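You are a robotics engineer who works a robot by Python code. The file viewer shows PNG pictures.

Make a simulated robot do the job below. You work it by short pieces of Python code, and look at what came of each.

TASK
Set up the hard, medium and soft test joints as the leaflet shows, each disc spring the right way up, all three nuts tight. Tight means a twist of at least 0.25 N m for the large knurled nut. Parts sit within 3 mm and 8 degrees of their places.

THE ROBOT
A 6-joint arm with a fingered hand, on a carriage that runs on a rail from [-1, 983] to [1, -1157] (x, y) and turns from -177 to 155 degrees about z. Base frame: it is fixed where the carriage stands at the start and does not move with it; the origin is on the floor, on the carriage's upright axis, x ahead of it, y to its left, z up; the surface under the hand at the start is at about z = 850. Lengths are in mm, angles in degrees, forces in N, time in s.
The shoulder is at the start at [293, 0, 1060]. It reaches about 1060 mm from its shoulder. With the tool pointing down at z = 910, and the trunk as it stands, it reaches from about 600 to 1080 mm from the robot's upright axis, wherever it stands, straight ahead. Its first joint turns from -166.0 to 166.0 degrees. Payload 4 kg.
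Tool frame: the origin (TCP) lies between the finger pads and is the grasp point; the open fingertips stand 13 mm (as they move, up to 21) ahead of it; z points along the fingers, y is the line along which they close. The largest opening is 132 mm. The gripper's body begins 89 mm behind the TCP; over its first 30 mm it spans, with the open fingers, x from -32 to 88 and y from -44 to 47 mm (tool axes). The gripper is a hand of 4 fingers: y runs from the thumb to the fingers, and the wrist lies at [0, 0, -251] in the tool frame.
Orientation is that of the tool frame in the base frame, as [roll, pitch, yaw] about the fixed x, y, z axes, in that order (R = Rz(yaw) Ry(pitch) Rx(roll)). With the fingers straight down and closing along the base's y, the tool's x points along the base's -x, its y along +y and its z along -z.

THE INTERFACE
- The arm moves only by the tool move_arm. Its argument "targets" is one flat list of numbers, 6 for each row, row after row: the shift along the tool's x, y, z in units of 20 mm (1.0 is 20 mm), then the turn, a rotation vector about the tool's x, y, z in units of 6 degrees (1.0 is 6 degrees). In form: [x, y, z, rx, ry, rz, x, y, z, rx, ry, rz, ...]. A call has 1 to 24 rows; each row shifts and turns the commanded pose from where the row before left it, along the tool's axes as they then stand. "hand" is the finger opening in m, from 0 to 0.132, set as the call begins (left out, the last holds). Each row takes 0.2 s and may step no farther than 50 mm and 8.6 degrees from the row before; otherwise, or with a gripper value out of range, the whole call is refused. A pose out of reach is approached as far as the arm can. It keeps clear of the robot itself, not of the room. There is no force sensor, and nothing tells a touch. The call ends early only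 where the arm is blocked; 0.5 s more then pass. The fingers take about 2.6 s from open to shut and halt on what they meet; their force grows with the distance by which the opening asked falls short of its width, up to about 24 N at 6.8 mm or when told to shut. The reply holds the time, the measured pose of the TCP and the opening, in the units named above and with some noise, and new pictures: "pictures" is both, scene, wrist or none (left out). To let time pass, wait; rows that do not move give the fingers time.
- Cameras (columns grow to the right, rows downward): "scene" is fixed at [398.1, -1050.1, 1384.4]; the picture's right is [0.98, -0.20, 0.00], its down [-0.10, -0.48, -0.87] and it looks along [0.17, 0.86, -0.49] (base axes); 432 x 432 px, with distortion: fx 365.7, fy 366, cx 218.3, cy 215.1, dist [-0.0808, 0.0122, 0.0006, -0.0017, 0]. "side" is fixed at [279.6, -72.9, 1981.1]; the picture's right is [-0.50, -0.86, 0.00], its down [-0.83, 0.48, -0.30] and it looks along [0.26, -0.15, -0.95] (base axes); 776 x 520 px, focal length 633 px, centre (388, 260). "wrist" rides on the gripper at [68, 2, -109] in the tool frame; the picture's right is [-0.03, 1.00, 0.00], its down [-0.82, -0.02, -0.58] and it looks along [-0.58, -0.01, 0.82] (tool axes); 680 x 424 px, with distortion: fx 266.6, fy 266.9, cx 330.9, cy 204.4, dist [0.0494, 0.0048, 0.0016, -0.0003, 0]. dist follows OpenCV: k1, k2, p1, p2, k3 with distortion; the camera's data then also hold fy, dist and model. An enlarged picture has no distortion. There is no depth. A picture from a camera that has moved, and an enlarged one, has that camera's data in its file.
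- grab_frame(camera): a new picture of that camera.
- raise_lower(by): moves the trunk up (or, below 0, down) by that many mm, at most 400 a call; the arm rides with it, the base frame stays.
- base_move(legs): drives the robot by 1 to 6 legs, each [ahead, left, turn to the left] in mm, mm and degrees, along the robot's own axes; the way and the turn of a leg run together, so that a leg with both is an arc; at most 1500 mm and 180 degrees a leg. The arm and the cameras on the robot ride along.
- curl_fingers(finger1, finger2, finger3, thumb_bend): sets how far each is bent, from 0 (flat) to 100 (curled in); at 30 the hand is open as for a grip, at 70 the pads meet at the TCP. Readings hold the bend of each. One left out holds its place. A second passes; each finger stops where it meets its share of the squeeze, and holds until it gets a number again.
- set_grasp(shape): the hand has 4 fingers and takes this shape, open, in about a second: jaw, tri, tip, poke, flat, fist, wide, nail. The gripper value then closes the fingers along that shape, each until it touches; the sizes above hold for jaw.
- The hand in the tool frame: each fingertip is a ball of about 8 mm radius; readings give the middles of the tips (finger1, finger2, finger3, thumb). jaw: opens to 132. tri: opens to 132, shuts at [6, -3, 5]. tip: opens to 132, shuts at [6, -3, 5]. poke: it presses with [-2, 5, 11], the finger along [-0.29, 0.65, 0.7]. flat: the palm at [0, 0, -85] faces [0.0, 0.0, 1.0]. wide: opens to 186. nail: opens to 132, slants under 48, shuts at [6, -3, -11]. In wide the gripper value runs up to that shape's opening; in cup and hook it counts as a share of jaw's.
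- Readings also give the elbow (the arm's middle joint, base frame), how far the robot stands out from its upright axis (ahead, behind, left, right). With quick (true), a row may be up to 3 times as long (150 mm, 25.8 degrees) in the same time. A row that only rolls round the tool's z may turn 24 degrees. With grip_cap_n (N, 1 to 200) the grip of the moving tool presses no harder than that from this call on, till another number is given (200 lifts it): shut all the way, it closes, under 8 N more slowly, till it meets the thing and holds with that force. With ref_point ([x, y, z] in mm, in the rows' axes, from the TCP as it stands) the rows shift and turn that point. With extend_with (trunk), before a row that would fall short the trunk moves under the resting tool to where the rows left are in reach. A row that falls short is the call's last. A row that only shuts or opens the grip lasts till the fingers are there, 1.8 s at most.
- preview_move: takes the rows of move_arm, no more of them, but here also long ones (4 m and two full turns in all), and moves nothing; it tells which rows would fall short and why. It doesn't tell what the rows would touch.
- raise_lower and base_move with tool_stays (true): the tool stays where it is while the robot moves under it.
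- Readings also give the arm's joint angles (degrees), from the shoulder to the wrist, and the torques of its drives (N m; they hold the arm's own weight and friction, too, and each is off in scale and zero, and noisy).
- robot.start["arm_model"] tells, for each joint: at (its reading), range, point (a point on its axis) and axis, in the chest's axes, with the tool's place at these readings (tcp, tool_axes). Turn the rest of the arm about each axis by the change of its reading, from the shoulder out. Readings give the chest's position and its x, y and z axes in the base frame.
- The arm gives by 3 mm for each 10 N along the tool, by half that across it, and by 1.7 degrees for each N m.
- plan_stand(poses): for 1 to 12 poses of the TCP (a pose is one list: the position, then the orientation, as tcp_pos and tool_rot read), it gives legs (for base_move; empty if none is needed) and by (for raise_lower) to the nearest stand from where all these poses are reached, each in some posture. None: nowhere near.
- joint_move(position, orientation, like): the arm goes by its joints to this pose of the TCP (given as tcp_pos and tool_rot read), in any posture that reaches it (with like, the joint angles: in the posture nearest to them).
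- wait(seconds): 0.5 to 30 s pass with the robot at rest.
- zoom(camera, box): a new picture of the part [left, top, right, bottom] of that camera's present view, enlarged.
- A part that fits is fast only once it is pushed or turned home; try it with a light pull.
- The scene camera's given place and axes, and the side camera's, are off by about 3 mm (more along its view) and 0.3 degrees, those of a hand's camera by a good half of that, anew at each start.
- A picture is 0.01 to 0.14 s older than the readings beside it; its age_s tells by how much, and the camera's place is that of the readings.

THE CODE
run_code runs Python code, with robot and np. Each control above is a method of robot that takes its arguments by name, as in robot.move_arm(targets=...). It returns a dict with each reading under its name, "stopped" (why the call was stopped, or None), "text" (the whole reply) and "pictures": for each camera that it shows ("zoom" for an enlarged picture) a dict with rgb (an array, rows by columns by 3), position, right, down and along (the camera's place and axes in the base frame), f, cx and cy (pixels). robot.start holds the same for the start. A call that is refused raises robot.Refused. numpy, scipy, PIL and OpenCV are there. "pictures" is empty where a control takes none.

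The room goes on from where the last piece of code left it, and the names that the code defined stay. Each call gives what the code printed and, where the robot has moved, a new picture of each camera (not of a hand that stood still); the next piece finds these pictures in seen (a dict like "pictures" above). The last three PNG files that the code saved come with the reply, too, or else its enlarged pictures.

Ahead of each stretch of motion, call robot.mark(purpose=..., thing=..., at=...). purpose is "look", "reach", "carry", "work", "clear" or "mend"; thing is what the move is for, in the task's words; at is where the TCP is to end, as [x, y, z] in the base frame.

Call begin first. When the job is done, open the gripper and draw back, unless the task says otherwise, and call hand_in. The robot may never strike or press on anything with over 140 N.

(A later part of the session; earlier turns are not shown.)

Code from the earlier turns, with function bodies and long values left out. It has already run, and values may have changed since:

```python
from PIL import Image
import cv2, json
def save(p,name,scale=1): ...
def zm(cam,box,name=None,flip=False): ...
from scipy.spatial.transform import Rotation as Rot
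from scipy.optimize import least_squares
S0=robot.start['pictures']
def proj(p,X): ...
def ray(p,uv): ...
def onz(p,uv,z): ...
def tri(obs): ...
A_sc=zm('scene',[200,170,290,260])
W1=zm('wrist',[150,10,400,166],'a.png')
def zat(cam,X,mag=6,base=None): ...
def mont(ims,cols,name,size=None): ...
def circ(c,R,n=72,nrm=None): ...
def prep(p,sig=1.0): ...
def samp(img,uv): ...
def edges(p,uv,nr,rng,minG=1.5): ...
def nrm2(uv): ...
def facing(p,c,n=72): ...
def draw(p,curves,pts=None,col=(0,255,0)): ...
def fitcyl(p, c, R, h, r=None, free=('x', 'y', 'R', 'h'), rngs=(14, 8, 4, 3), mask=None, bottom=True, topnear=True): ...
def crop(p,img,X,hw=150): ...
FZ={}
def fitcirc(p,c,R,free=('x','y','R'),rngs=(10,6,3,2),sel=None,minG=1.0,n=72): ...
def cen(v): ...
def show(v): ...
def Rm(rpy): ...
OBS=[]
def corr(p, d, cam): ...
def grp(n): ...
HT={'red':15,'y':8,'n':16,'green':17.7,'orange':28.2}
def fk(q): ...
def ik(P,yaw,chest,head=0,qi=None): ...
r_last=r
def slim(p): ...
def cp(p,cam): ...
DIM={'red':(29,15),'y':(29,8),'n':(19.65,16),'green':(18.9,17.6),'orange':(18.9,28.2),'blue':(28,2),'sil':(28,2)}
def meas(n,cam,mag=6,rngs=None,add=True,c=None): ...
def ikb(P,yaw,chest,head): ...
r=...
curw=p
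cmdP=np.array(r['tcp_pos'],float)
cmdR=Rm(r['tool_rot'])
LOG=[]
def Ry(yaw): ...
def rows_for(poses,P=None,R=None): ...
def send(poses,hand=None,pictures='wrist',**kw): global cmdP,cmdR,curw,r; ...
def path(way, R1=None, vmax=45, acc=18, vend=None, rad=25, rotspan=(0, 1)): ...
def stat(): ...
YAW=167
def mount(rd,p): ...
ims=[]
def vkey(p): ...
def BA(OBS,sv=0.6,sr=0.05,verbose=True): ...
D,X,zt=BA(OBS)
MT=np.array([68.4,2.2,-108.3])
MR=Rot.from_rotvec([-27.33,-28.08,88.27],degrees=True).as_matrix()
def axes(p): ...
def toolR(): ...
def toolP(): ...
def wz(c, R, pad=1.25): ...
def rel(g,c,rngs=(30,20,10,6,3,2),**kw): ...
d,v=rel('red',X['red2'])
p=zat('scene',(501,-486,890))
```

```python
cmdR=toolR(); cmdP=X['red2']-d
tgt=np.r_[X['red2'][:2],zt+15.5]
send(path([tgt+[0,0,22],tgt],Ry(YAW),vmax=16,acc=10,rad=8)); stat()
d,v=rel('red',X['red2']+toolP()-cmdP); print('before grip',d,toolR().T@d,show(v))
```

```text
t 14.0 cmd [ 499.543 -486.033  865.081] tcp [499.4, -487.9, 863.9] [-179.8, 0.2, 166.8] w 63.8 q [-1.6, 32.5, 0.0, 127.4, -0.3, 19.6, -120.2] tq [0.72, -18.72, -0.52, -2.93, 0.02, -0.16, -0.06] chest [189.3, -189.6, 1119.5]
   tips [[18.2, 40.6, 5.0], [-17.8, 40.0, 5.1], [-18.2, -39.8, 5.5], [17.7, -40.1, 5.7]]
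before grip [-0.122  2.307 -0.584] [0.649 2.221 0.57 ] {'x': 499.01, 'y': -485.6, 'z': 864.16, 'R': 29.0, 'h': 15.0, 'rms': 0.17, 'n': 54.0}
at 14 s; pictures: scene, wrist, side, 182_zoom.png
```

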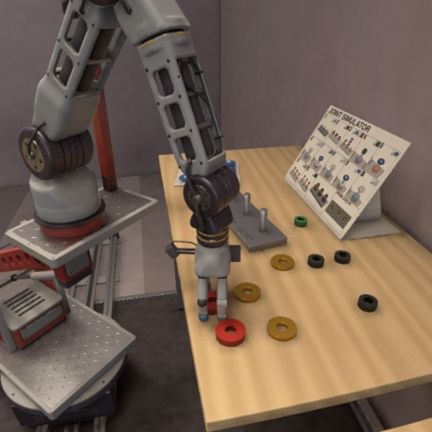

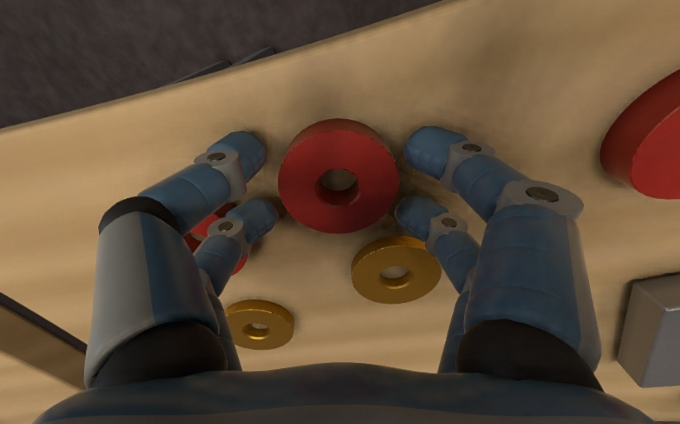

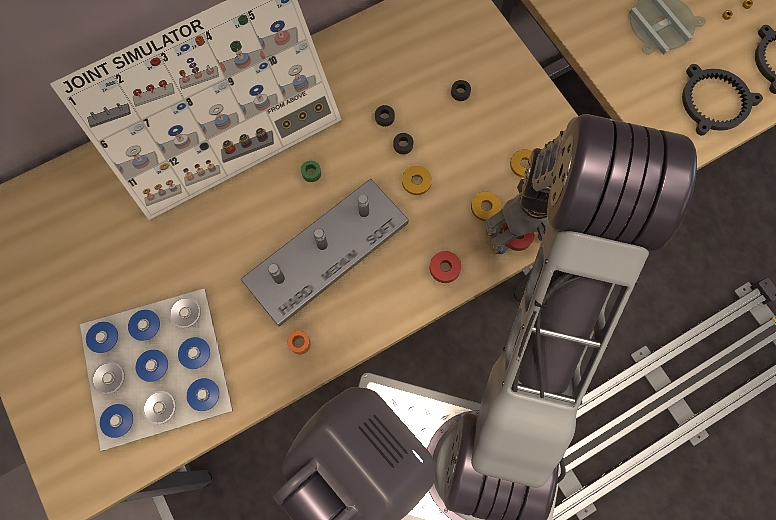

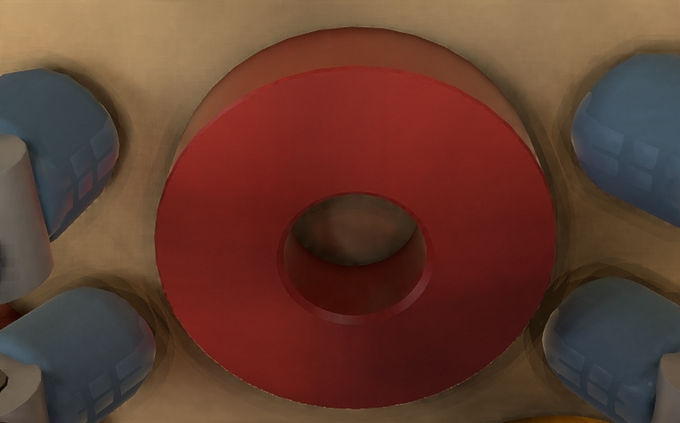

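```python
cmdR=toolR(); cmdP=X['red2']-d+[0,-0.3,-0.3]
send([(tgt,Ry(YAW))]); 
send([(tgt,Ry(YAW))],hand=0,grip_cap_n=15); stat()
d,v=rel('red',X['red2']+toolP()-cmdP); print('after grip',d,toolR().T@d,show(v))
```

```text
t 16.3 cmd [ 499.543 -486.033  865.081] tcp [499.4, -485.0, 864.3] [179.8, -0.1, 166.8] w 43.4 q [-1.7, 32.6, 0.0, 127.3, 0.2, 20.4, -120.5] tq [-0.21, -20.96, -0.14, -3.88, -0.08, -0.15, 0.05] chest [189.4, -189.7, 1119.4]
   tips [[18.5, 27.8, 3.9], [-17.5, 27.5, 5.0], [-17.5, -27.9, 3.2], [19.0, -29.0, 4.4]]
after grip [ 0.728  0.361 -0.119] [-0.626  0.518  0.119] {'x': 499.98, 'y': -484.9, 'z': 864.46, 'R': 29.0, 'h': 15.0, 'rms': 0.15, 'n': 50.0}
at 16 s; pictures: scene, wrist, side, 186_zoom.png
```

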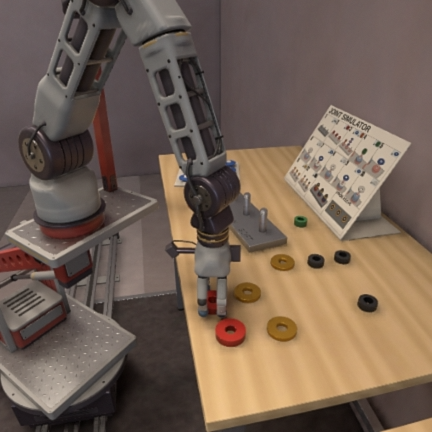

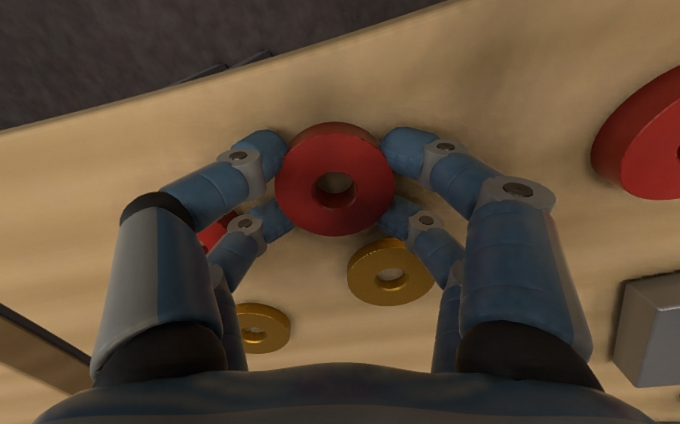

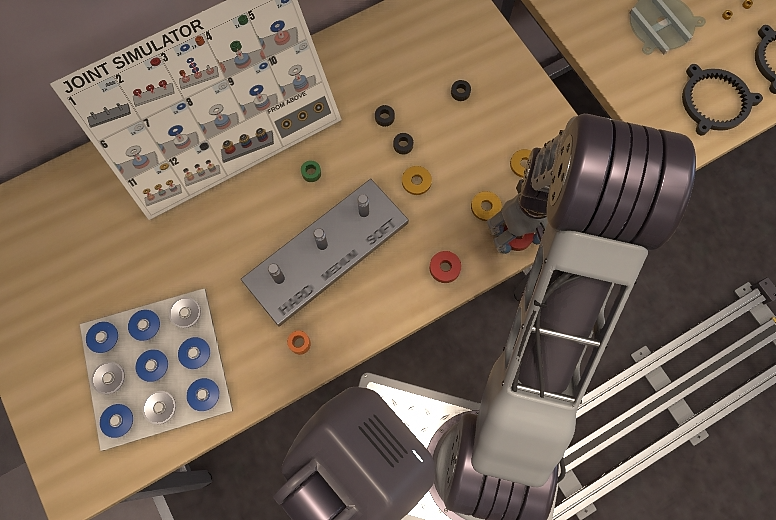

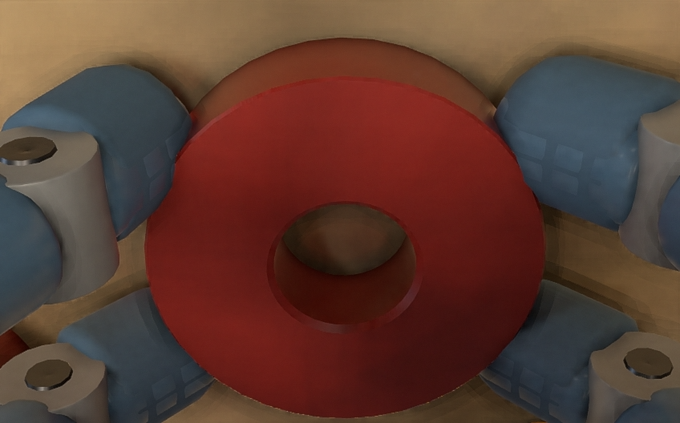

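```python
held=toolR().T@d   # top centre of the held part, tool axes
robot.mark(purpose='carry',thing='red spacer ring',at=[*X['soft'][:2],888])
hov=X['soft']+[0,0,6+15]-Ry(YAW)@held
send(path([cmdP+[0,0,100],[hov[0],hov[1],985],hov],Ry(YAW),rad=[60,25],vend=6)); stat(); print(toolP())
d,v=rel('red',toolP()+toolR()@held); print('held',toolR().T@d,show(v))
a=zat('scene',X['soft']); b=zat('side',X['soft']); mont([a,b],2,'a.png')
```

```text
t 19.2 cmd [ 678.565 -254.879  958.088] tcp [681.4, -255.2, 960.2] [179.8, -0.1, 166.8] w 42.6 q [-37.6, 27.1, 0.0, 113.9, 0.4, 39.1, -84.8] tq [1.37, -22.32, -0.23, -6.91, 0.09, -0.29, -0.01] chest [189.5, -189.7, 1119.5]
   tips [[18.5, 27.8, 3.9], [-17.5, 27.5, 5.0], [-17.5, -27.9, 3.2], [19.0, -29.0, 4.4]]
[ 680.508 -255.739  960.044]
held [-0.657  0.598  0.149] {'x': 681.28, 'y': -255.31, 'z': 959.9, 'R': 29.0, 'h': 15.0, 'rms': 0.14, 'n': 51.0}
at 19 s; pictures: scene, wrist, side, a.png
```

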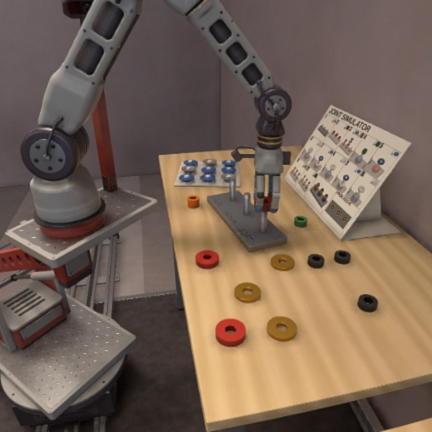

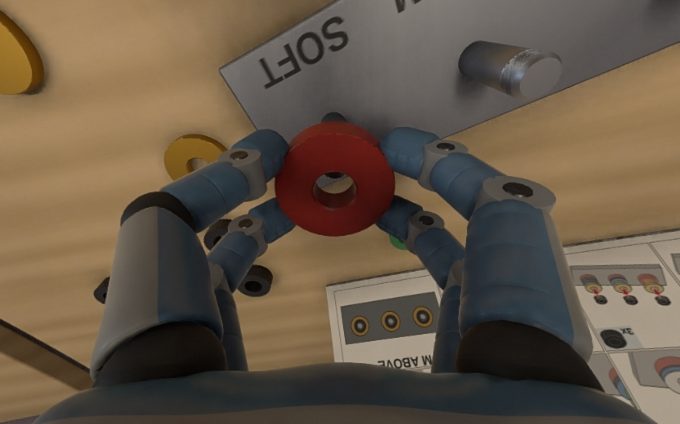

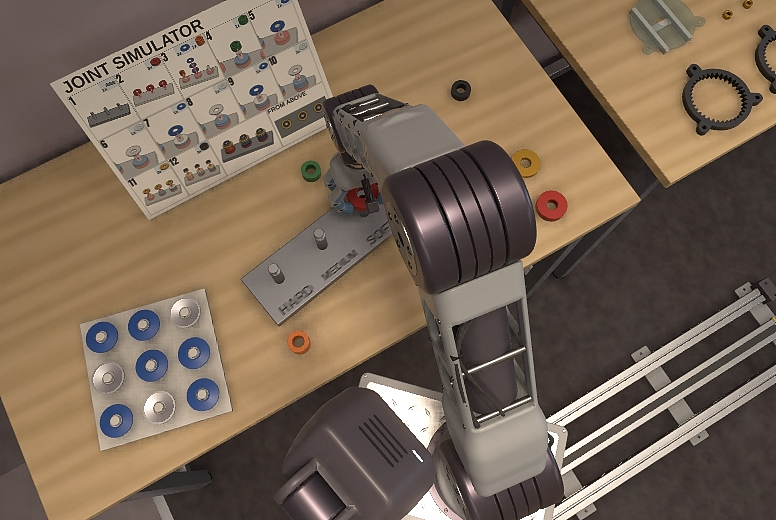

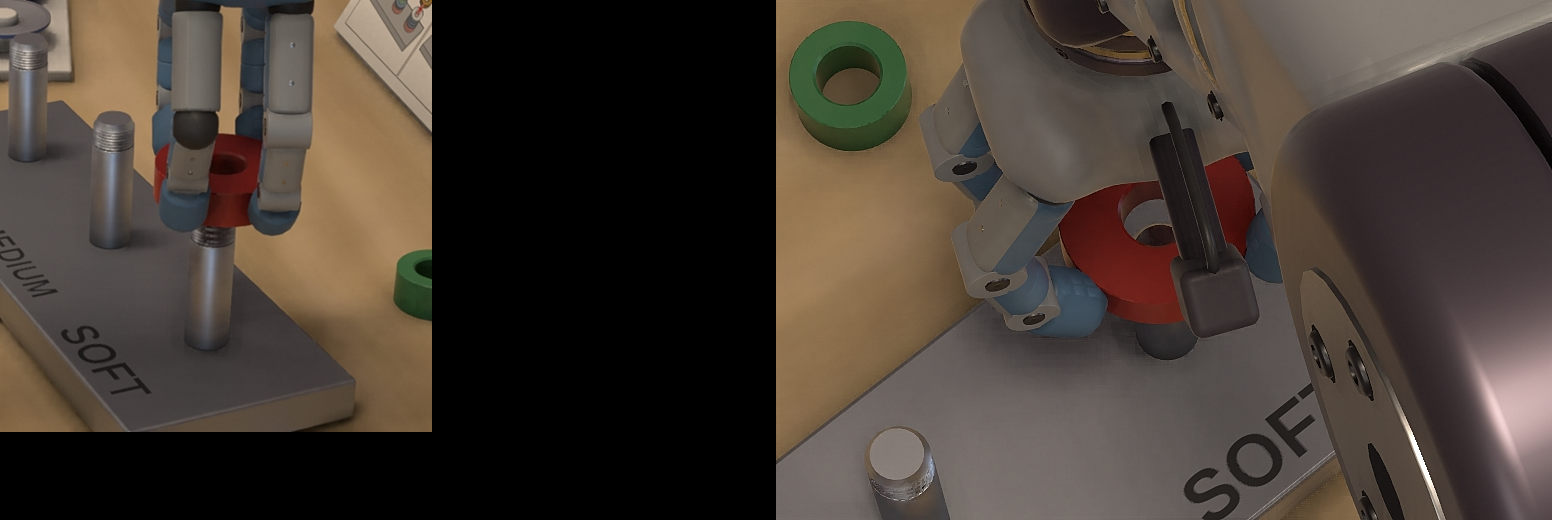

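```python
e2=(X['hard']-X['soft']);e2/=np.linalg.norm(e2); e1=np.array([e2[1],-e2[0],0]); O=X['med']*[1,1,0]
def pl(a,b,z): return O+np.multiply.outer(a,e1)+np.multiply.outer(b,e2)+[0,0,z]
def ortho(p,a0,a1,b0,b1,z,res=0.25):
    a,b=np.meshgrid(np.arange(a0,a1,res),np.arange(b0,b1,res),indexing='ij'); P=pl(a,b,z).reshape(-1,3)
    uv=proj(p,P).reshape(*a.shape,2).astype(np.float32)
    return cv2.remap(np.asarray(p['rgb']).astype(np.uint8),uv[...,0],uv[...,1],cv2.INTER_LINEAR)
ims=[]
sH=cp(zat('side',pl(-45,60,870),5),'side'); sS=cp(FZ['soft','side'][0],'side')
for p in [cp(W1,'wrist'),sH,sS,cp(A_sc,'scene'),cp(curw,'wrist')]:
    ims.append(ortho(p,-80,50,-160,160,870,0.4))
mont(ims,2,'a.png')
```

```text
at 19 s; pictures: a.png
```

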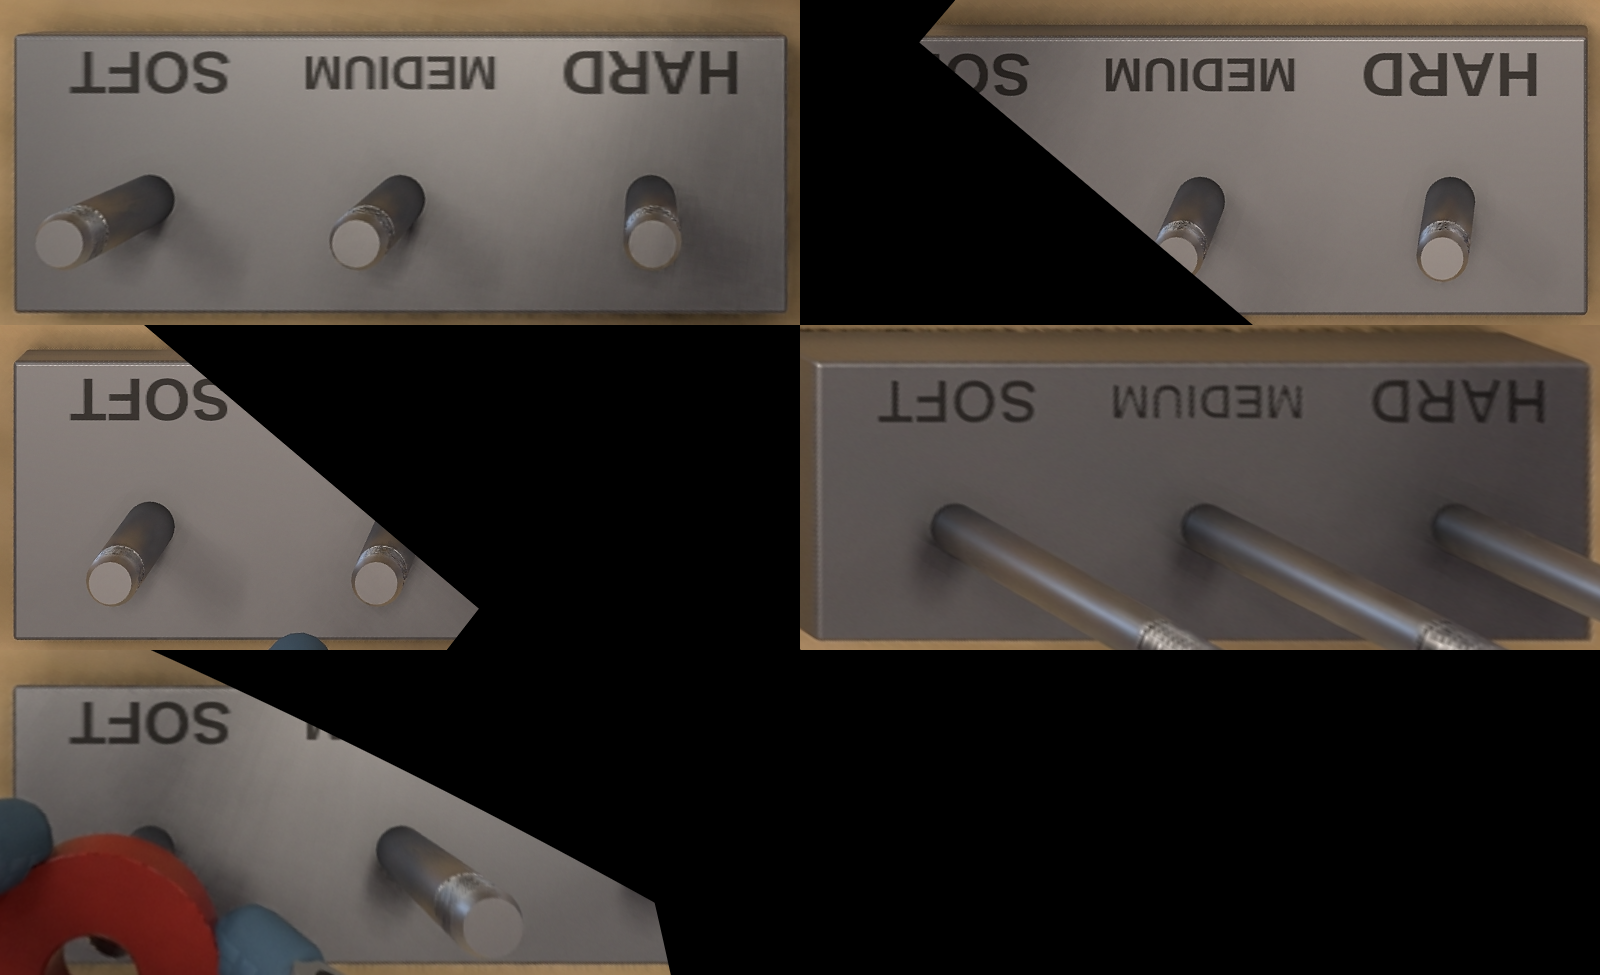

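```python
def g32(a): 
    g=a.astype(np.float32).mean(2); return g
def ncc(T,I):
    M=cv2.matchTemplate(I,T,cv2.TM_CCOEFF_NORMED); _,mx,_,(j,i)=cv2.minMaxLoc(M)
    if not(0<i<M.shape[0]-1 and 0<j<M.shape[1]-1): return None,0
    f=lambda a,b,c:0.5*(a-c)/(a-2*b+c)
    return np.array([i+f(*M[i-1:i+2,j]),j+f(*M[i,j-1:j+2])]),mx
PATCH=[(sS,-135,-103),(sS,-106,-76),(sH,-41,-2),(sH,-2,41),(sH,63,100),(sH,100,138)]
def match(p,k,z,m=6):
    src,b0,b1=PATCH[k]; T=g32(ortho(src,-62,-39,b0,b1,z,0.2)); I=g32(ortho(p,-62-m,-39+m,b0-m,b1+m,z,0.2))
    s,mx=ncc(T,I)
    if s is None: return None,0
    return s*0.2-m,mx
for z in [871,872,873]:
    print(z,[np.round(match(cp(A_sc,'scene'),k,z)[0],2).tolist() for k in range(6)])
    print(z,[np.round(match(cp(W1,'wrist'),k,z)[0],2).tolist() for k in range(6)])
ZP=871.8
for n,p in [('soft',sS),('med',sH),('hard',sH),('soft',cp(FZ['soft','scene'][0],'scene')),('med',cp(FZ['med','scene'][0],'scene')),('hard',cp(FZ['hard','scene'][0],'scene'))]:
    v=fitcirc(p,[*X[n][:2],ZP],9.9,rngs=(4,3,2),sel=lambda fa,uv:fa>0.05); print(n,show(v),cen(v)-X[n])
```

```text
871 [[0.3700000047683716, 1.1799999475479126], [0.3700000047683716, 1.2000000476837158], [0.33000001311302185, 1.2200000286102295], [0.30000001192092896, 1.2200000286102295], [0.3100000023841858, 1.3200000524520874], [0.30000001192092896, 1.3300000429153442]]
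871 [[-0.6499999761581421, 0.1599999964237213], [-0.6100000143051147, 0.17000000178813934], [-0.6399999856948853, 0.12999999523162842], [-0.6299999952316284, 0.10999999940395355], [-0.5899999737739563, 0.15000000596046448], [-0.5699999928474426, 0.14000000059604645]]
872 [[-0.07999999821186066, -0.44999998807907104], [-0.07000000029802322, -0.46000000834465027], [-0.10999999940395355, -0.5199999809265137], [-0.14000000059604645, -0.5600000023841858], [-0.15000000596046448, -0.550000011920929], [-0.15000000596046448, -0.550000011920929]]
872 [[-0.47999998927116394, 0.41999998688697815], [-0.4399999976158142, 0.4000000059604645], [-0.46000000834465027, 0.25], [-0.46000000834465027, 0.17000000178813934], [-0.41999998688697815, 0.12999999523162842], [-0.4000000059604645, 0.05999999865889549]]
873 [[-0.5199999809265137, -2.0999999046325684], [-0.5299999713897705, -2.1500000953674316], [-0.5400000214576721, -2.259999990463257], [-0.5799999833106995, -2.3399999141693115], [-0.5799999833106995, -2.390000104904175], [-0.5799999833106995, -2.430000066757202]]
873 [[-0.3100000023841858, 0.6800000071525574], [-0.27000001072883606, 0.6299999952316284], [-0.2800000011920929, 0.3700000047683716], [-0.2800000011920929, 0.23000000417232513], [-0.23999999463558197, 0.10000000149011612], [-0.2199999988079071, -0.029999999329447746]]
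soft {'x': 679.14, 'y': -254.46, 'z': 871.8, 'R': 9.94, 'rms': 0.02, 'n': 32.0} [ -0.154   0.052 -65.17 ]
med {'x': 661.27, 'y': -156.09, 'z': 871.8, 'R': 9.93, 'rms': 0.07, 'n': 31.0} [ -0.108   0.058 -65.17 ]
hard {'x': 643.43, 'y': -57.82, 'z': 871.8, 'R': 9.97, 'rms': 0.04, 'n': 31.0} [ -0.019  -0.036 -65.17 ]
soft {'x': 679.11, 'y': -255.23, 'z': 871.8, 'R': 9.94, 'rms': 0.04, 'n': 27.0} [ -0.179  -0.718 -65.17 ]
med {'x': 661.44, 'y': -157.1, 'z': 871.8, 'R': 10.1, 'rms': 0.07, 'n': 29.0} [  0.067  -0.95  -65.17 ]
hard {'x': 643.16, 'y': -59.33, 'z': 871.8, 'R': 9.74, 'rms': 0.1, 'n': 24.0} [ -0.292  -1.549 -65.17 ]
at 19 s; pictures: none, as the robot has not moved
```

```python
ZP=871.7
STACK={'soft':None,'med':None,'hard':None}
def inview(P,m=8):
    q=cp(curw,'wrist'); P=np.atleast_2d(P)
    if ((P-q['position'])@q['along']).min()<20: return False
    uv=proj(q,P); return (uv[:,0]>m).all() and (uv[:,0]<680-m).all() and (uv[:,1]>m).all() and (uv[:,1]<424-m).all()
def locate(verbose=True,tops=None,extra=()):
    # returns the correction to toolP()
    ob=[];ims=[]
    for k,(src,b0,b1) in enumerate(PATCH):
        c=pl(-50.5,(b0+b1)/2,ZP)
        if not inview(pl(np.array([-62,-62,-39,-39]),np.array([b0,b1,b0,b1]),ZP),0): continue
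        p=wz(c,26); s,mx=match(p,k,ZP,m=4)
        if mx>0.8: ob.append(('t%d'%k,c,c+s[0]*e1+s[1]*e2,p['position'],0.1))
    for n in (tops if tops is not None else ['soft','med','hard']):
        c=X[n]
        if not inview(circ(c,10)) or np.linalg.norm((c-toolP())[:2])<45: continue
        p=wz(c,12); v=fitcirc(p,c,7.92,free=('x','y'),rngs=(24,14,8,4,2),minG=0.4); ims.append(v['img'])
        if v['rms']<0.35 and v['n']>35: ob.append((n,c,cen(v),p['position'],0.1))
    for n,g,c in extra:
        if not inview(circ(c,DIM[g][0]),0): continue
        p=wz(c,DIM[g][0]); v=fitcyl(p,c,*DIM[g],None,free=('x','y'),rngs=(20,12,6,3,2),topnear=False); ims.append(v['img'])
        if v['rms']<0.45 and v['n']>25: ob.append((n,c,cen(v),p['position'],0.25))
    pr=np.array(r['tcp_pos'])-toolP()
    def res(x):
        o=[]
        for n,c,a,C,sg in ob:
            dd=Rot.from_rotvec(np.radians(x[3:])).apply(a-C); dd/=np.linalg.norm(dd); o+=list(np.cross(c-(C+x[:3]),dd)/sg)
        return np.r_[o,(x[:3]-pr/2)/0.8,x[3:]/0.06]
    s=least_squares(res,np.zeros(6),loss='soft_l1'); sd=np.sqrt(np.diag(np.linalg.inv(s.jac.T@s.jac)))
    Rc=Rot.from_rotvec(np.radians(s.x[3:])).as_matrix(); Rt=Rc@toolR(); Pt=curw['position']+s.x[:3]-Rt@MT
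    if verbose: print('locate',[o[0] for o in ob],'shift',s.x,'sd',sd[:3],'res',np.round(np.abs(s.fun[:-6]).max() if ob else 0,1))
    if ims: mont(ims,2,'loc.png')
    return Pt,Rt
Pt,Rt=locate(); held=toolR().T@d
print(Pt,'ring bottom - stud top',Pt+Rt@(held+[0,0,15])-X['soft'])
# check with the scene and side cameras
c=Pt+Rt@held
for cam in ['scene','side']:
    p=cp(zat(cam,c),cam); v=fitcyl(p,c,29,15,None,free=('x','y'),rngs=(4,3,2)); print(cam,show(v),cen(v)-c); Image.fromarray(v['img']).save(cam+'.png')
```

```text
locate ['t0', 't1', 'med'] shift [ 0.044  0.047 -0.07  -0.005  0.007  0.001] sd [0.189 0.211 0.168] res 0.1
[ 680.539 -255.699  959.967] ring bottom - stud top [ 1.982 -0.683  7.848]
scene {'x': 681.2, 'y': -254.68, 'z': 959.82, 'R': 29.0, 'h': 15.0, 'rms': 0.33, 'n': 38.0} [-0.116  0.584  0.   ]
side {'x': 681.28, 'y': -255.25, 'z': 959.82, 'R': 29.0, 'h': 15.0, 'rms': 0.16, 'n': 33.0} [-0.038  0.012  0.   ]
at 19 s; pictures: loc.png, scene.png, side.png
```

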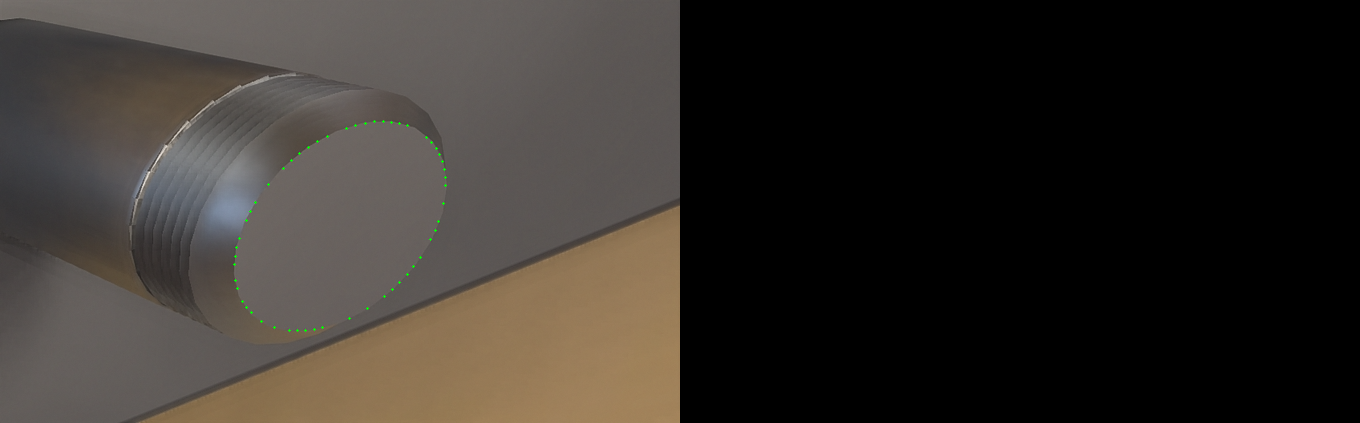

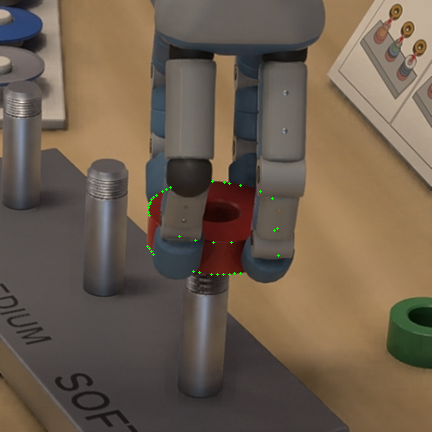

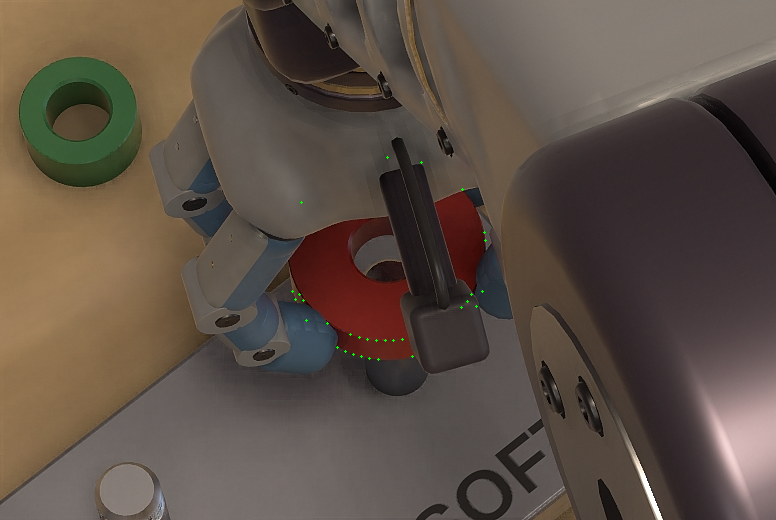

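```python
def resync(Pt,Rt,gp=1.0,gr=0.6):
    global cmdP,cmdR
    cmdP=cmdP+gp*(Pt-cmdP); cmdR=cmdR@Rot.from_rotvec(gr*Rot.from_matrix(cmdR.T@Rt).as_rotvec()).as_matrix()
resync(Pt,Rt)
def over(n,zb,h):  # TCP place with the held part's underside at zb, on stud n
    return np.r_[X[n][:2],zb+h]-Ry(YAW)@held
send(path([over('soft',X['soft'][2]+0.5,15)],Ry(YAW),vmax=5,acc=5)); stat()
Pt,Rt=locate(); print(Pt-cmdP,'ring bottom - stud top',Pt+Rt@(held+[0,0,15])-X['soft'])
```

```text
t 20.3 cmd [ 678.517 -254.95   952.619] tcp [677.0, -255.6, 952.6] [179.8, -0.1, 166.8] w 42.6 q [-37.7, 27.7, 0.0, 114.8, 0.4, 37.7, -84.7] tq [-0.15, -22.52, -0.17, -6.95, 0.05, -0.22, 0.05] chest [189.5, -189.7, 1119.4]
   tips [[18.5, 27.8, 3.9], [-17.5, 27.5, 5.0], [-17.5, -27.9, 3.2], [19.0, -29.0, 4.4]]
locate ['t0', 't1'] shift [ 1.019  0.214 -0.131  0.01  -0.01   0.002] sd [0.225 0.234 0.649] res 0.3
[-1.058  0.209 -0.355] ring bottom - stud top [-1.081  0.295  0.147]
at 20 s; pictures: scene, wrist, side, loc.png
```

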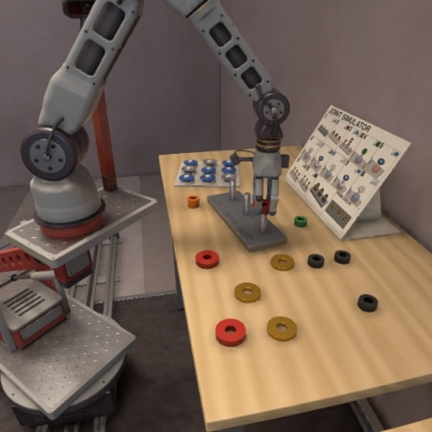

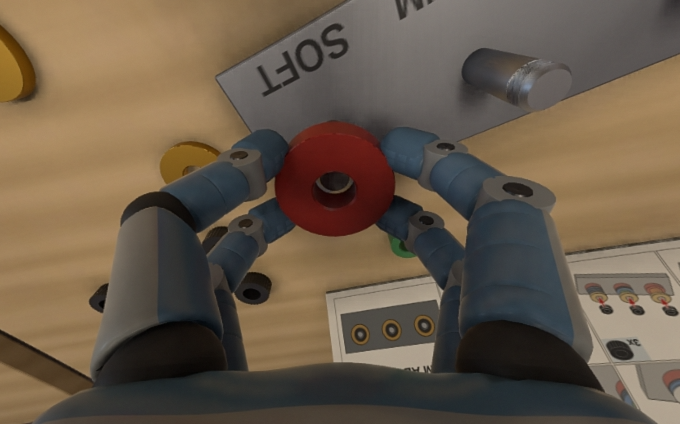

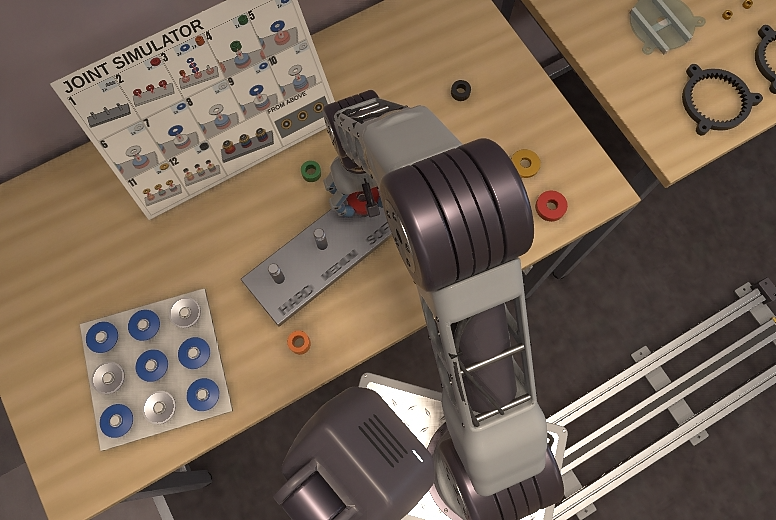

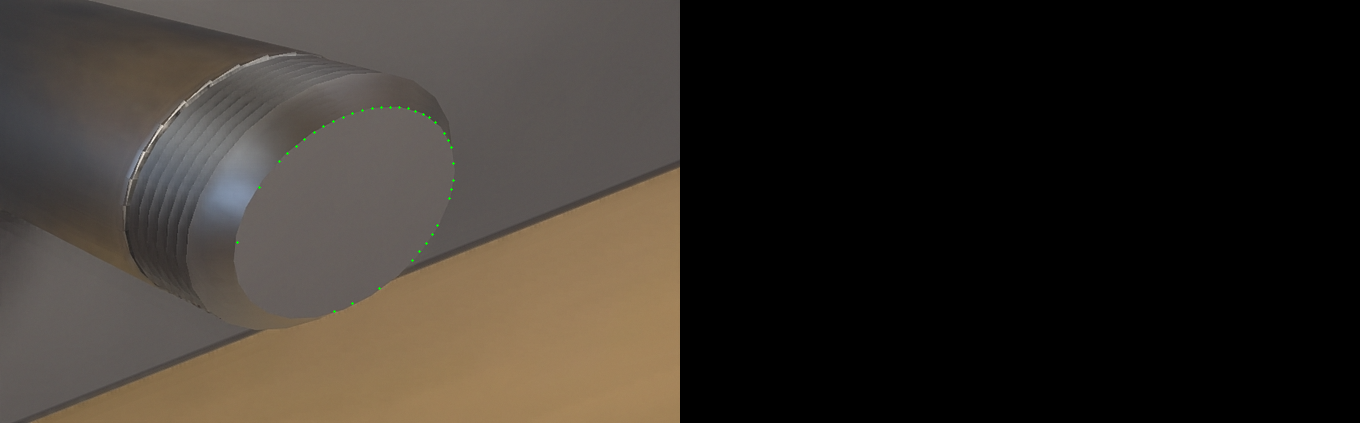

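```python
resync(Pt,Rt,0.6,0.3)
send(path([over('soft',X['soft'][2]-3,15),over('soft',X['soft'][2]-20,15)],Ry(YAW),vmax=5,acc=4,rad=2)); stat()
Pt,Rt=locate(); d,v=rel('red',toolP()+toolR()@held); print('held',toolR().T@d,show(v)); print(Pt-cmdP,'ring bottom - stud top',Pt+Rt@(toolR().T@d+[0,0,15])-X['soft'])
```

```text
t 22.0 cmd [ 678.517 -254.95   932.119] tcp [679.2, -255.0, 928.4] [-179.9, -0.1, 167.2] w 43.2 q [-37.8, 30.0, 0.0, 115.2, 0.0, 34.9, -84.5] tq [0.9, -23.48, -0.24, -6.35, 0.03, -0.32, -0.01] chest [189.5, -189.7, 1119.5]
   tips [[18.5, 27.8, 3.9], [-17.5, 27.5, 5.0], [-17.5, -27.9, 3.2], [19.0, -29.0, 4.4]]
locate ['t0', 't1'] shift [-0.177  0.568 -1.118  0.004  0.003 -0.003] sd [0.198 0.214 0.598] res 0.2
held [-0.695  0.533  0.107] {'x': 679.87, 'y': -255.16, 'z': 930.78, 'R': 29.0, 'h': 15.0, 'rms': 0.1, 'n': 43.0}
[ 0.377 -0.002 -2.355] ring bottom - stud top [  0.383  -0.117 -22.315]
at 22 s; pictures: scene, wrist, side, loc.png
```

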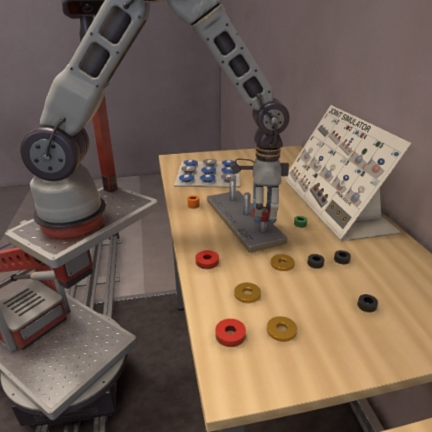

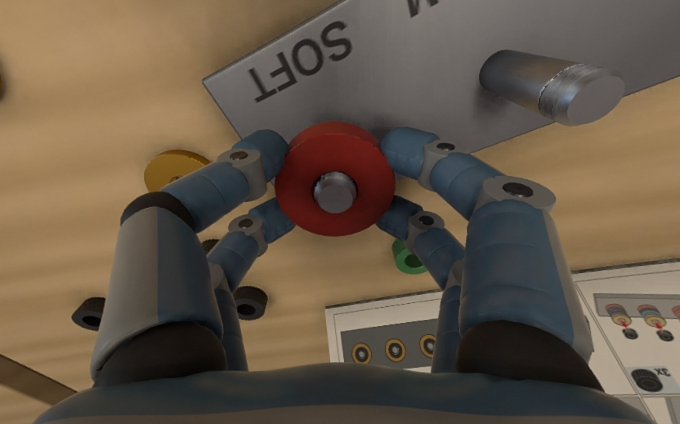

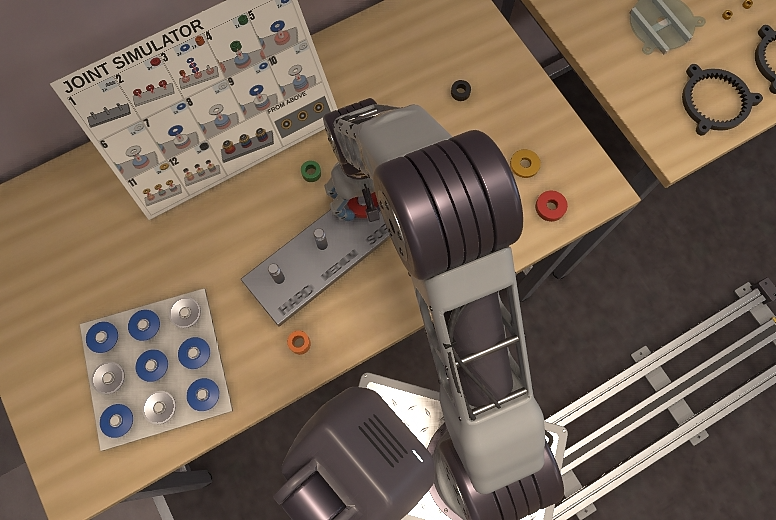

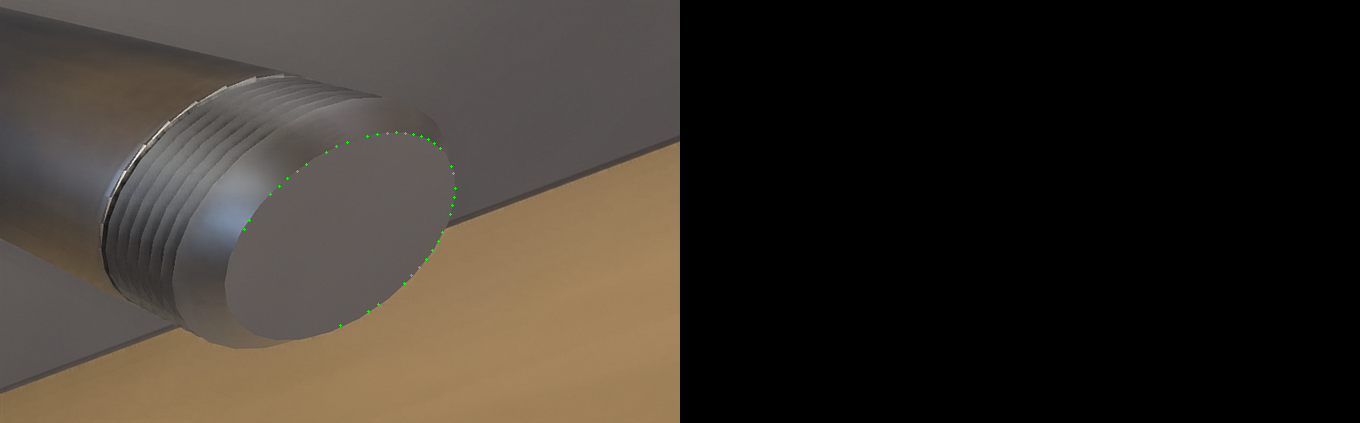

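```python
resync(Pt,Rt,0.5,0.3)
send(path([over('soft',ZP+0.3,15)],Ry(YAW),vmax=14,acc=7,vend=3)); stat()
Pt,Rt=locate(); print(Pt-cmdP,'ring bottom - plate',Pt+Rt@(held+[0,0,15])-np.r_[X['soft'][:2],ZP])
```

```text
t 23.5 cmd [ 678.517 -254.95   887.149] tcp [678.3, -254.3, 885.3] [-179.9, 0.0, 167.2] w 42.7 q [-37.8, 34.6, 0.0, 116.1, 0.0, 29.4, -84.5] tq [0.53, -22.94, -0.39, -4.03, -0.01, 0.47, 0.04] chest [189.5, -189.7, 1119.4]
   tips [[18.5, 27.8, 3.9], [-17.5, 27.5, 5.0], [-18.0, -28.4, 5.7], [19.2, -28.6, 4.0]]
locate ['t0', 't1'] shift [ 0.301  0.829 -0.25  -0.003 -0.002  0.005] sd [0.174 0.194 0.563] res 0.4
[-0.435 -0.19  -0.591] ring bottom - plate [-0.429 -0.178 -0.29 ]
at 23 s; pictures: scene, wrist, side, 211_zoom.png, 212_zoom.png
```

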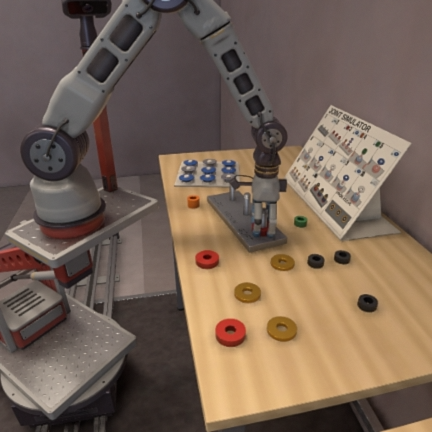

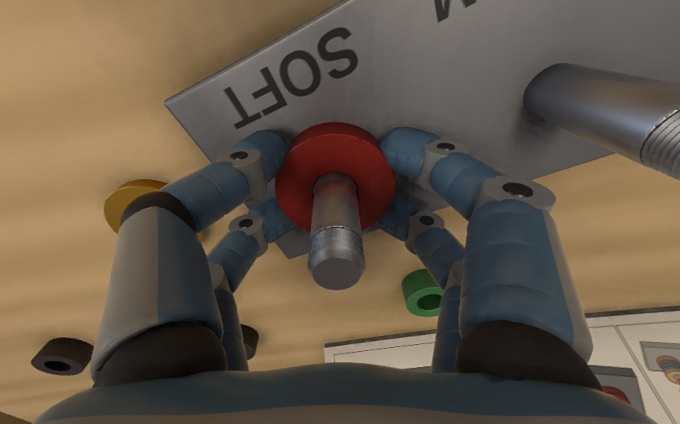

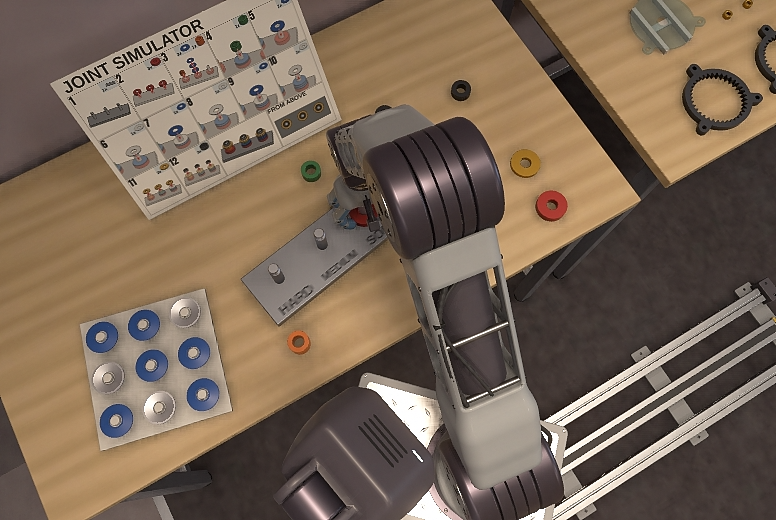

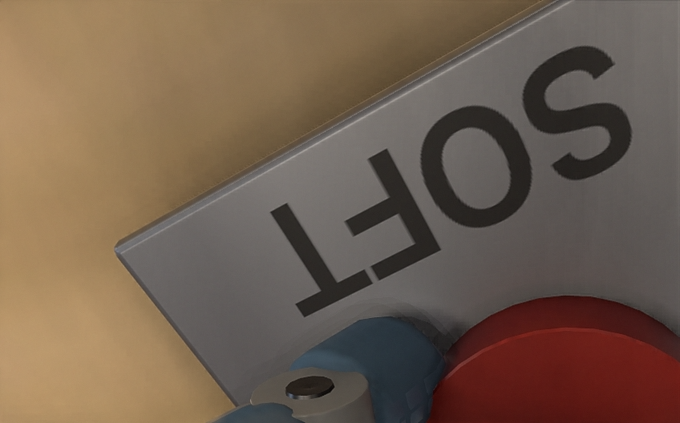

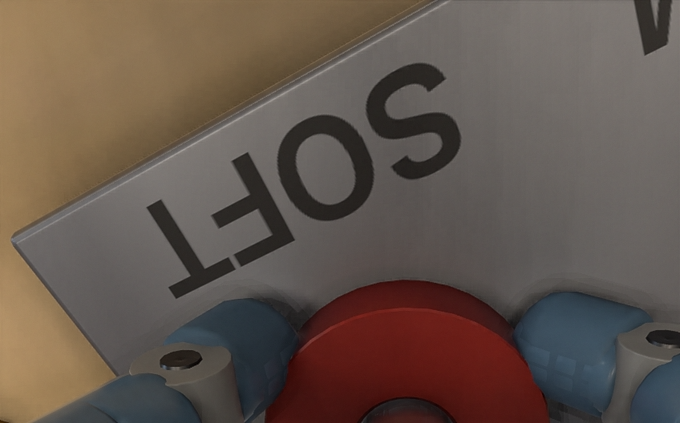

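```python
def release(w,thing):
    robot.mark(purpose='clear',thing=thing,at=[cmdP[0],cmdP[1],975])
    send([(cmdP.copy(),cmdR.copy())],hand=w,pictures='none')
def quick_pose():
    return (toolP()+np.array(r['tcp_pos']))/2, toolR()
def reach(n,thing,zg,w=None,yaw=None,zsafe=978,dz=25):
    yaw=YAW if yaw is None else yaw
    g=np.r_[X[n][:2],zg]; robot.mark(purpose='reach',thing=thing,at=list(g))
    a=np.r_[cmdP[:2],max(zsafe+12,cmdP[2])]; u=(g-a)*[1,1,0]; L=np.linalg.norm(u)
    send(path([a,np.r_[g[:2],zsafe if L<260 else zsafe-10],g+[0,0,dz]],Ry(yaw),rad=[28,45],vend=6,rotspan=(0.2,0.85)),hand=w); stat()
    d,v=rel(grp(n),X[n]); Pt=X[n]-d; Image.fromarray(v['img']).save('rel.png')
    print('by part',Pt-cmdP,'by readings',quick_pose()[0]-cmdP,show(v))
    return Pt,toolR()
release(64,'red spacer ring'); print(r['time'],r['gripper_width'])
Pt,Rt=reach('red3','red spacer ring',zt+16)
```

```text
25.1 64.9
t 28.4 cmd [ 517.28  -573.117  890.581] tcp [519.4, -575.0, 888.6] [-179.9, 0.0, 167.2] w 64.3 q [4.1, 35.4, 0.0, 113.5, 0.0, 31.1, -126.4] tq [0.1, -23.13, 0.05, -5.51, -0.1, -0.25, 0.06] chest [189.4, -189.6, 1119.5]
   tips [[18.3, 39.9, 4.7], [-18.3, 39.5, 4.6], [-18.4, -40.9, 5.0], [18.2, -40.6, 4.8]]
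by part [ 1.398 -1.898 -0.433] by readings [ 1.665 -1.964 -1.928] {'x': 517.09, 'y': -573.27, 'z': 863.14, 'R': 29.0, 'h': 15.0, 'rms': 0.19, 'n': 50.0}
at 28 s; pictures: scene, wrist, side, rel.png
```

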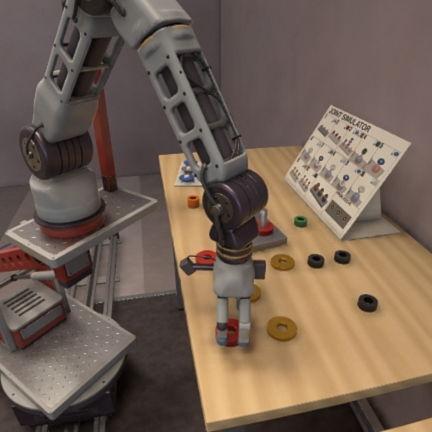

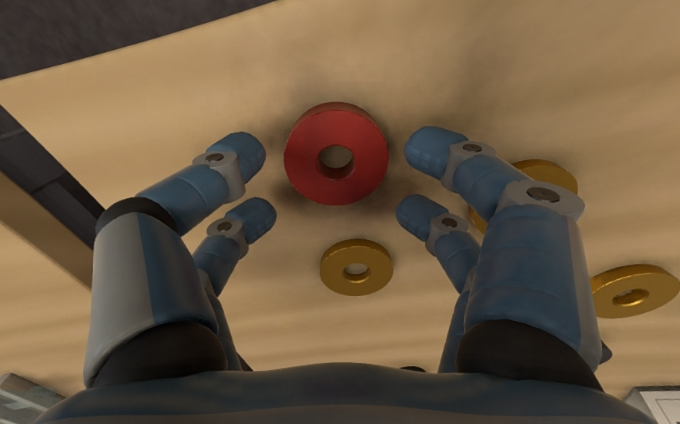

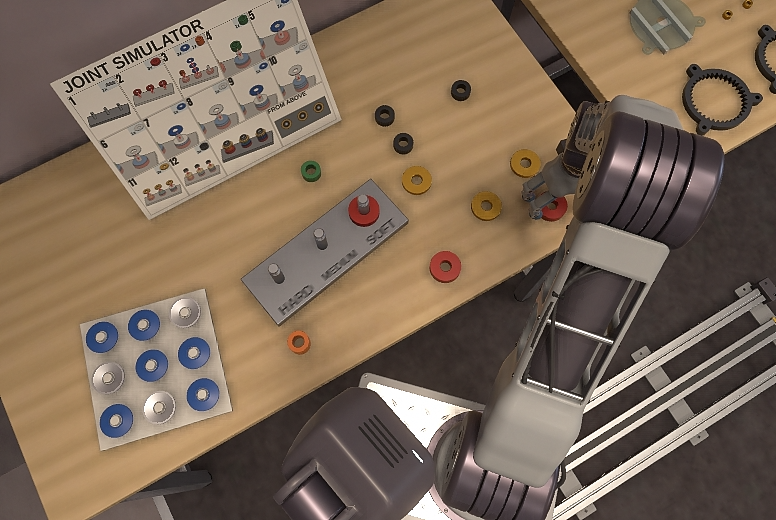

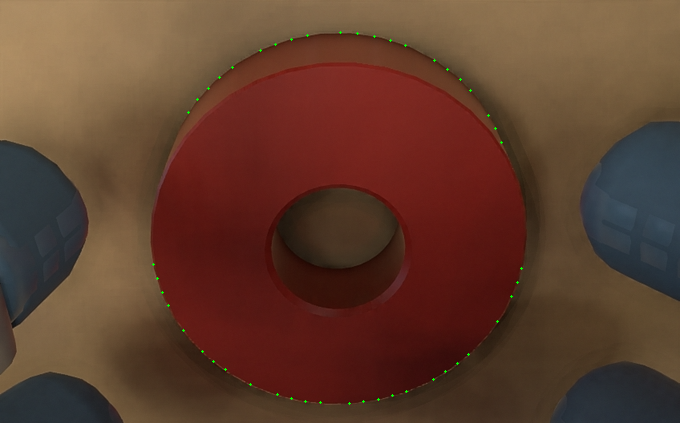

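```python
G0=np.array([-0.65,0.55,0])
def grasp(n,zg,cap,yaw=None,gp=0.7):
    global held
    yaw=YAW if yaw is None else yaw
    resync(Pt,Rt,gp,0.3); g=np.r_[X[n][:2],zg]-Ry(yaw)@G0
    send(path([g+[0,0,13],g],Ry(yaw),vmax=12,acc=8,rad=5,vend=3),pictures='none')
    send([(cmdP.copy(),cmdR.copy())],hand=0,grip_cap_n=cap); stat()
    d,v=rel(grp(n),toolP()+[0,0,X[n][2]-zg]); held=toolR().T@d; print('held',held,show(v)); Image.fromarray(v['img']).save('rel.png')
def carry(g,n,thing,zend,gap=4,zsafe=985,lift=None,**kw):
    global held,Pt,Rt
    h=DIM[g][1]; robot.mark(purpose='carry',thing=thing,at=list(over(n,zend,h)))
    hov=over(n,X[n][2]+gap,h); zs=hov[2]+25
    a=np.r_[cmdP[:2],zs]; L=np.linalg.norm((hov-a)[:2])
    way=[a,np.r_[hov[:2],zs],hov]
    send(path(way,Ry(YAW),rad=[lift or min(70,L*0.4),22],vend=4,rotspan=(0.15,0.85))); stat()
    d,v=rel(g,toolP()+toolR()@held); held=toolR().T@d; print('held',held,show(v)); Image.fromarray(v['img']).save('rel.png')
    Pt,Rt=locate(**kw); err=Pt+Rt@(held+[0,0,h])-X[n]; print('off cmd',Pt-cmdP,'underside - stud top',err)
    return err
grasp('red3',zt+16,15)
assert 38<r['gripper_width']<50
err=carry('red','med','red spacer ring',ZP)
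```

```text
t 31.0 cmd [ 516.523 -573.507  865.581] tcp [515.1, -572.6, 864.6] [-179.9, 0.0, 167.2] w 43.0 q [4.2, 37.8, 0.0, 114.3, -0.1, 27.9, -126.5] tq [0.23, -23.2, -0.15, -4.84, -0.02, -0.11, 0.04] chest [189.4, -189.7, 1119.4]
   tips [[18.2, 28.0, 4.9], [-18.2, 26.8, 5.6], [-17.9, -30.2, 4.8], [18.0, -29.1, 4.5]]
held [-1.727  0.399  1.051] {'x': 517.49, 'y': -573.27, 'z': 864.84, 'R': 29.0, 'h': 15.0, 'rms': 0.18, 'n': 54.0}
t 34.4 cmd [ 659.604 -156.152  957.021] tcp [656.3, -153.4, 958.4] [-179.8, -0.1, 167.2] w 41.4 q [-49.8, 24.5, 0.0, 118.8, -0.1, 36.8, -72.4] tq [0.89, -21.68, 0.07, -6.73, 0.13, -0.21, -0.02] chest [189.5, -189.7, 1119.4]
   tips [[17.5, 26.5, 5.8], [-18.2, 26.8, 5.6], [-18.0, -29.4, 5.0], [19.0, -27.7, 4.6]]
held [-1.709  0.692  1.049] {'x': 658.03, 'y': -153.36, 'z': 958.99, 'R': 29.0, 'h': 15.0, 'rms': 0.09, 'n': 41.0}
locate ['t0', 't1', 't2', 't3'] shift [ 0.276 -0.256  0.015 -0.014 -0.007 -0.015] sd [0.215 0.211 0.259] res 0.1
off cmd [-3.11   2.202  3.045] underside - stud top [-3.101  2.486  7.042]
at 34 s; pictures: scene, wrist, side, rel.png, loc.png
```

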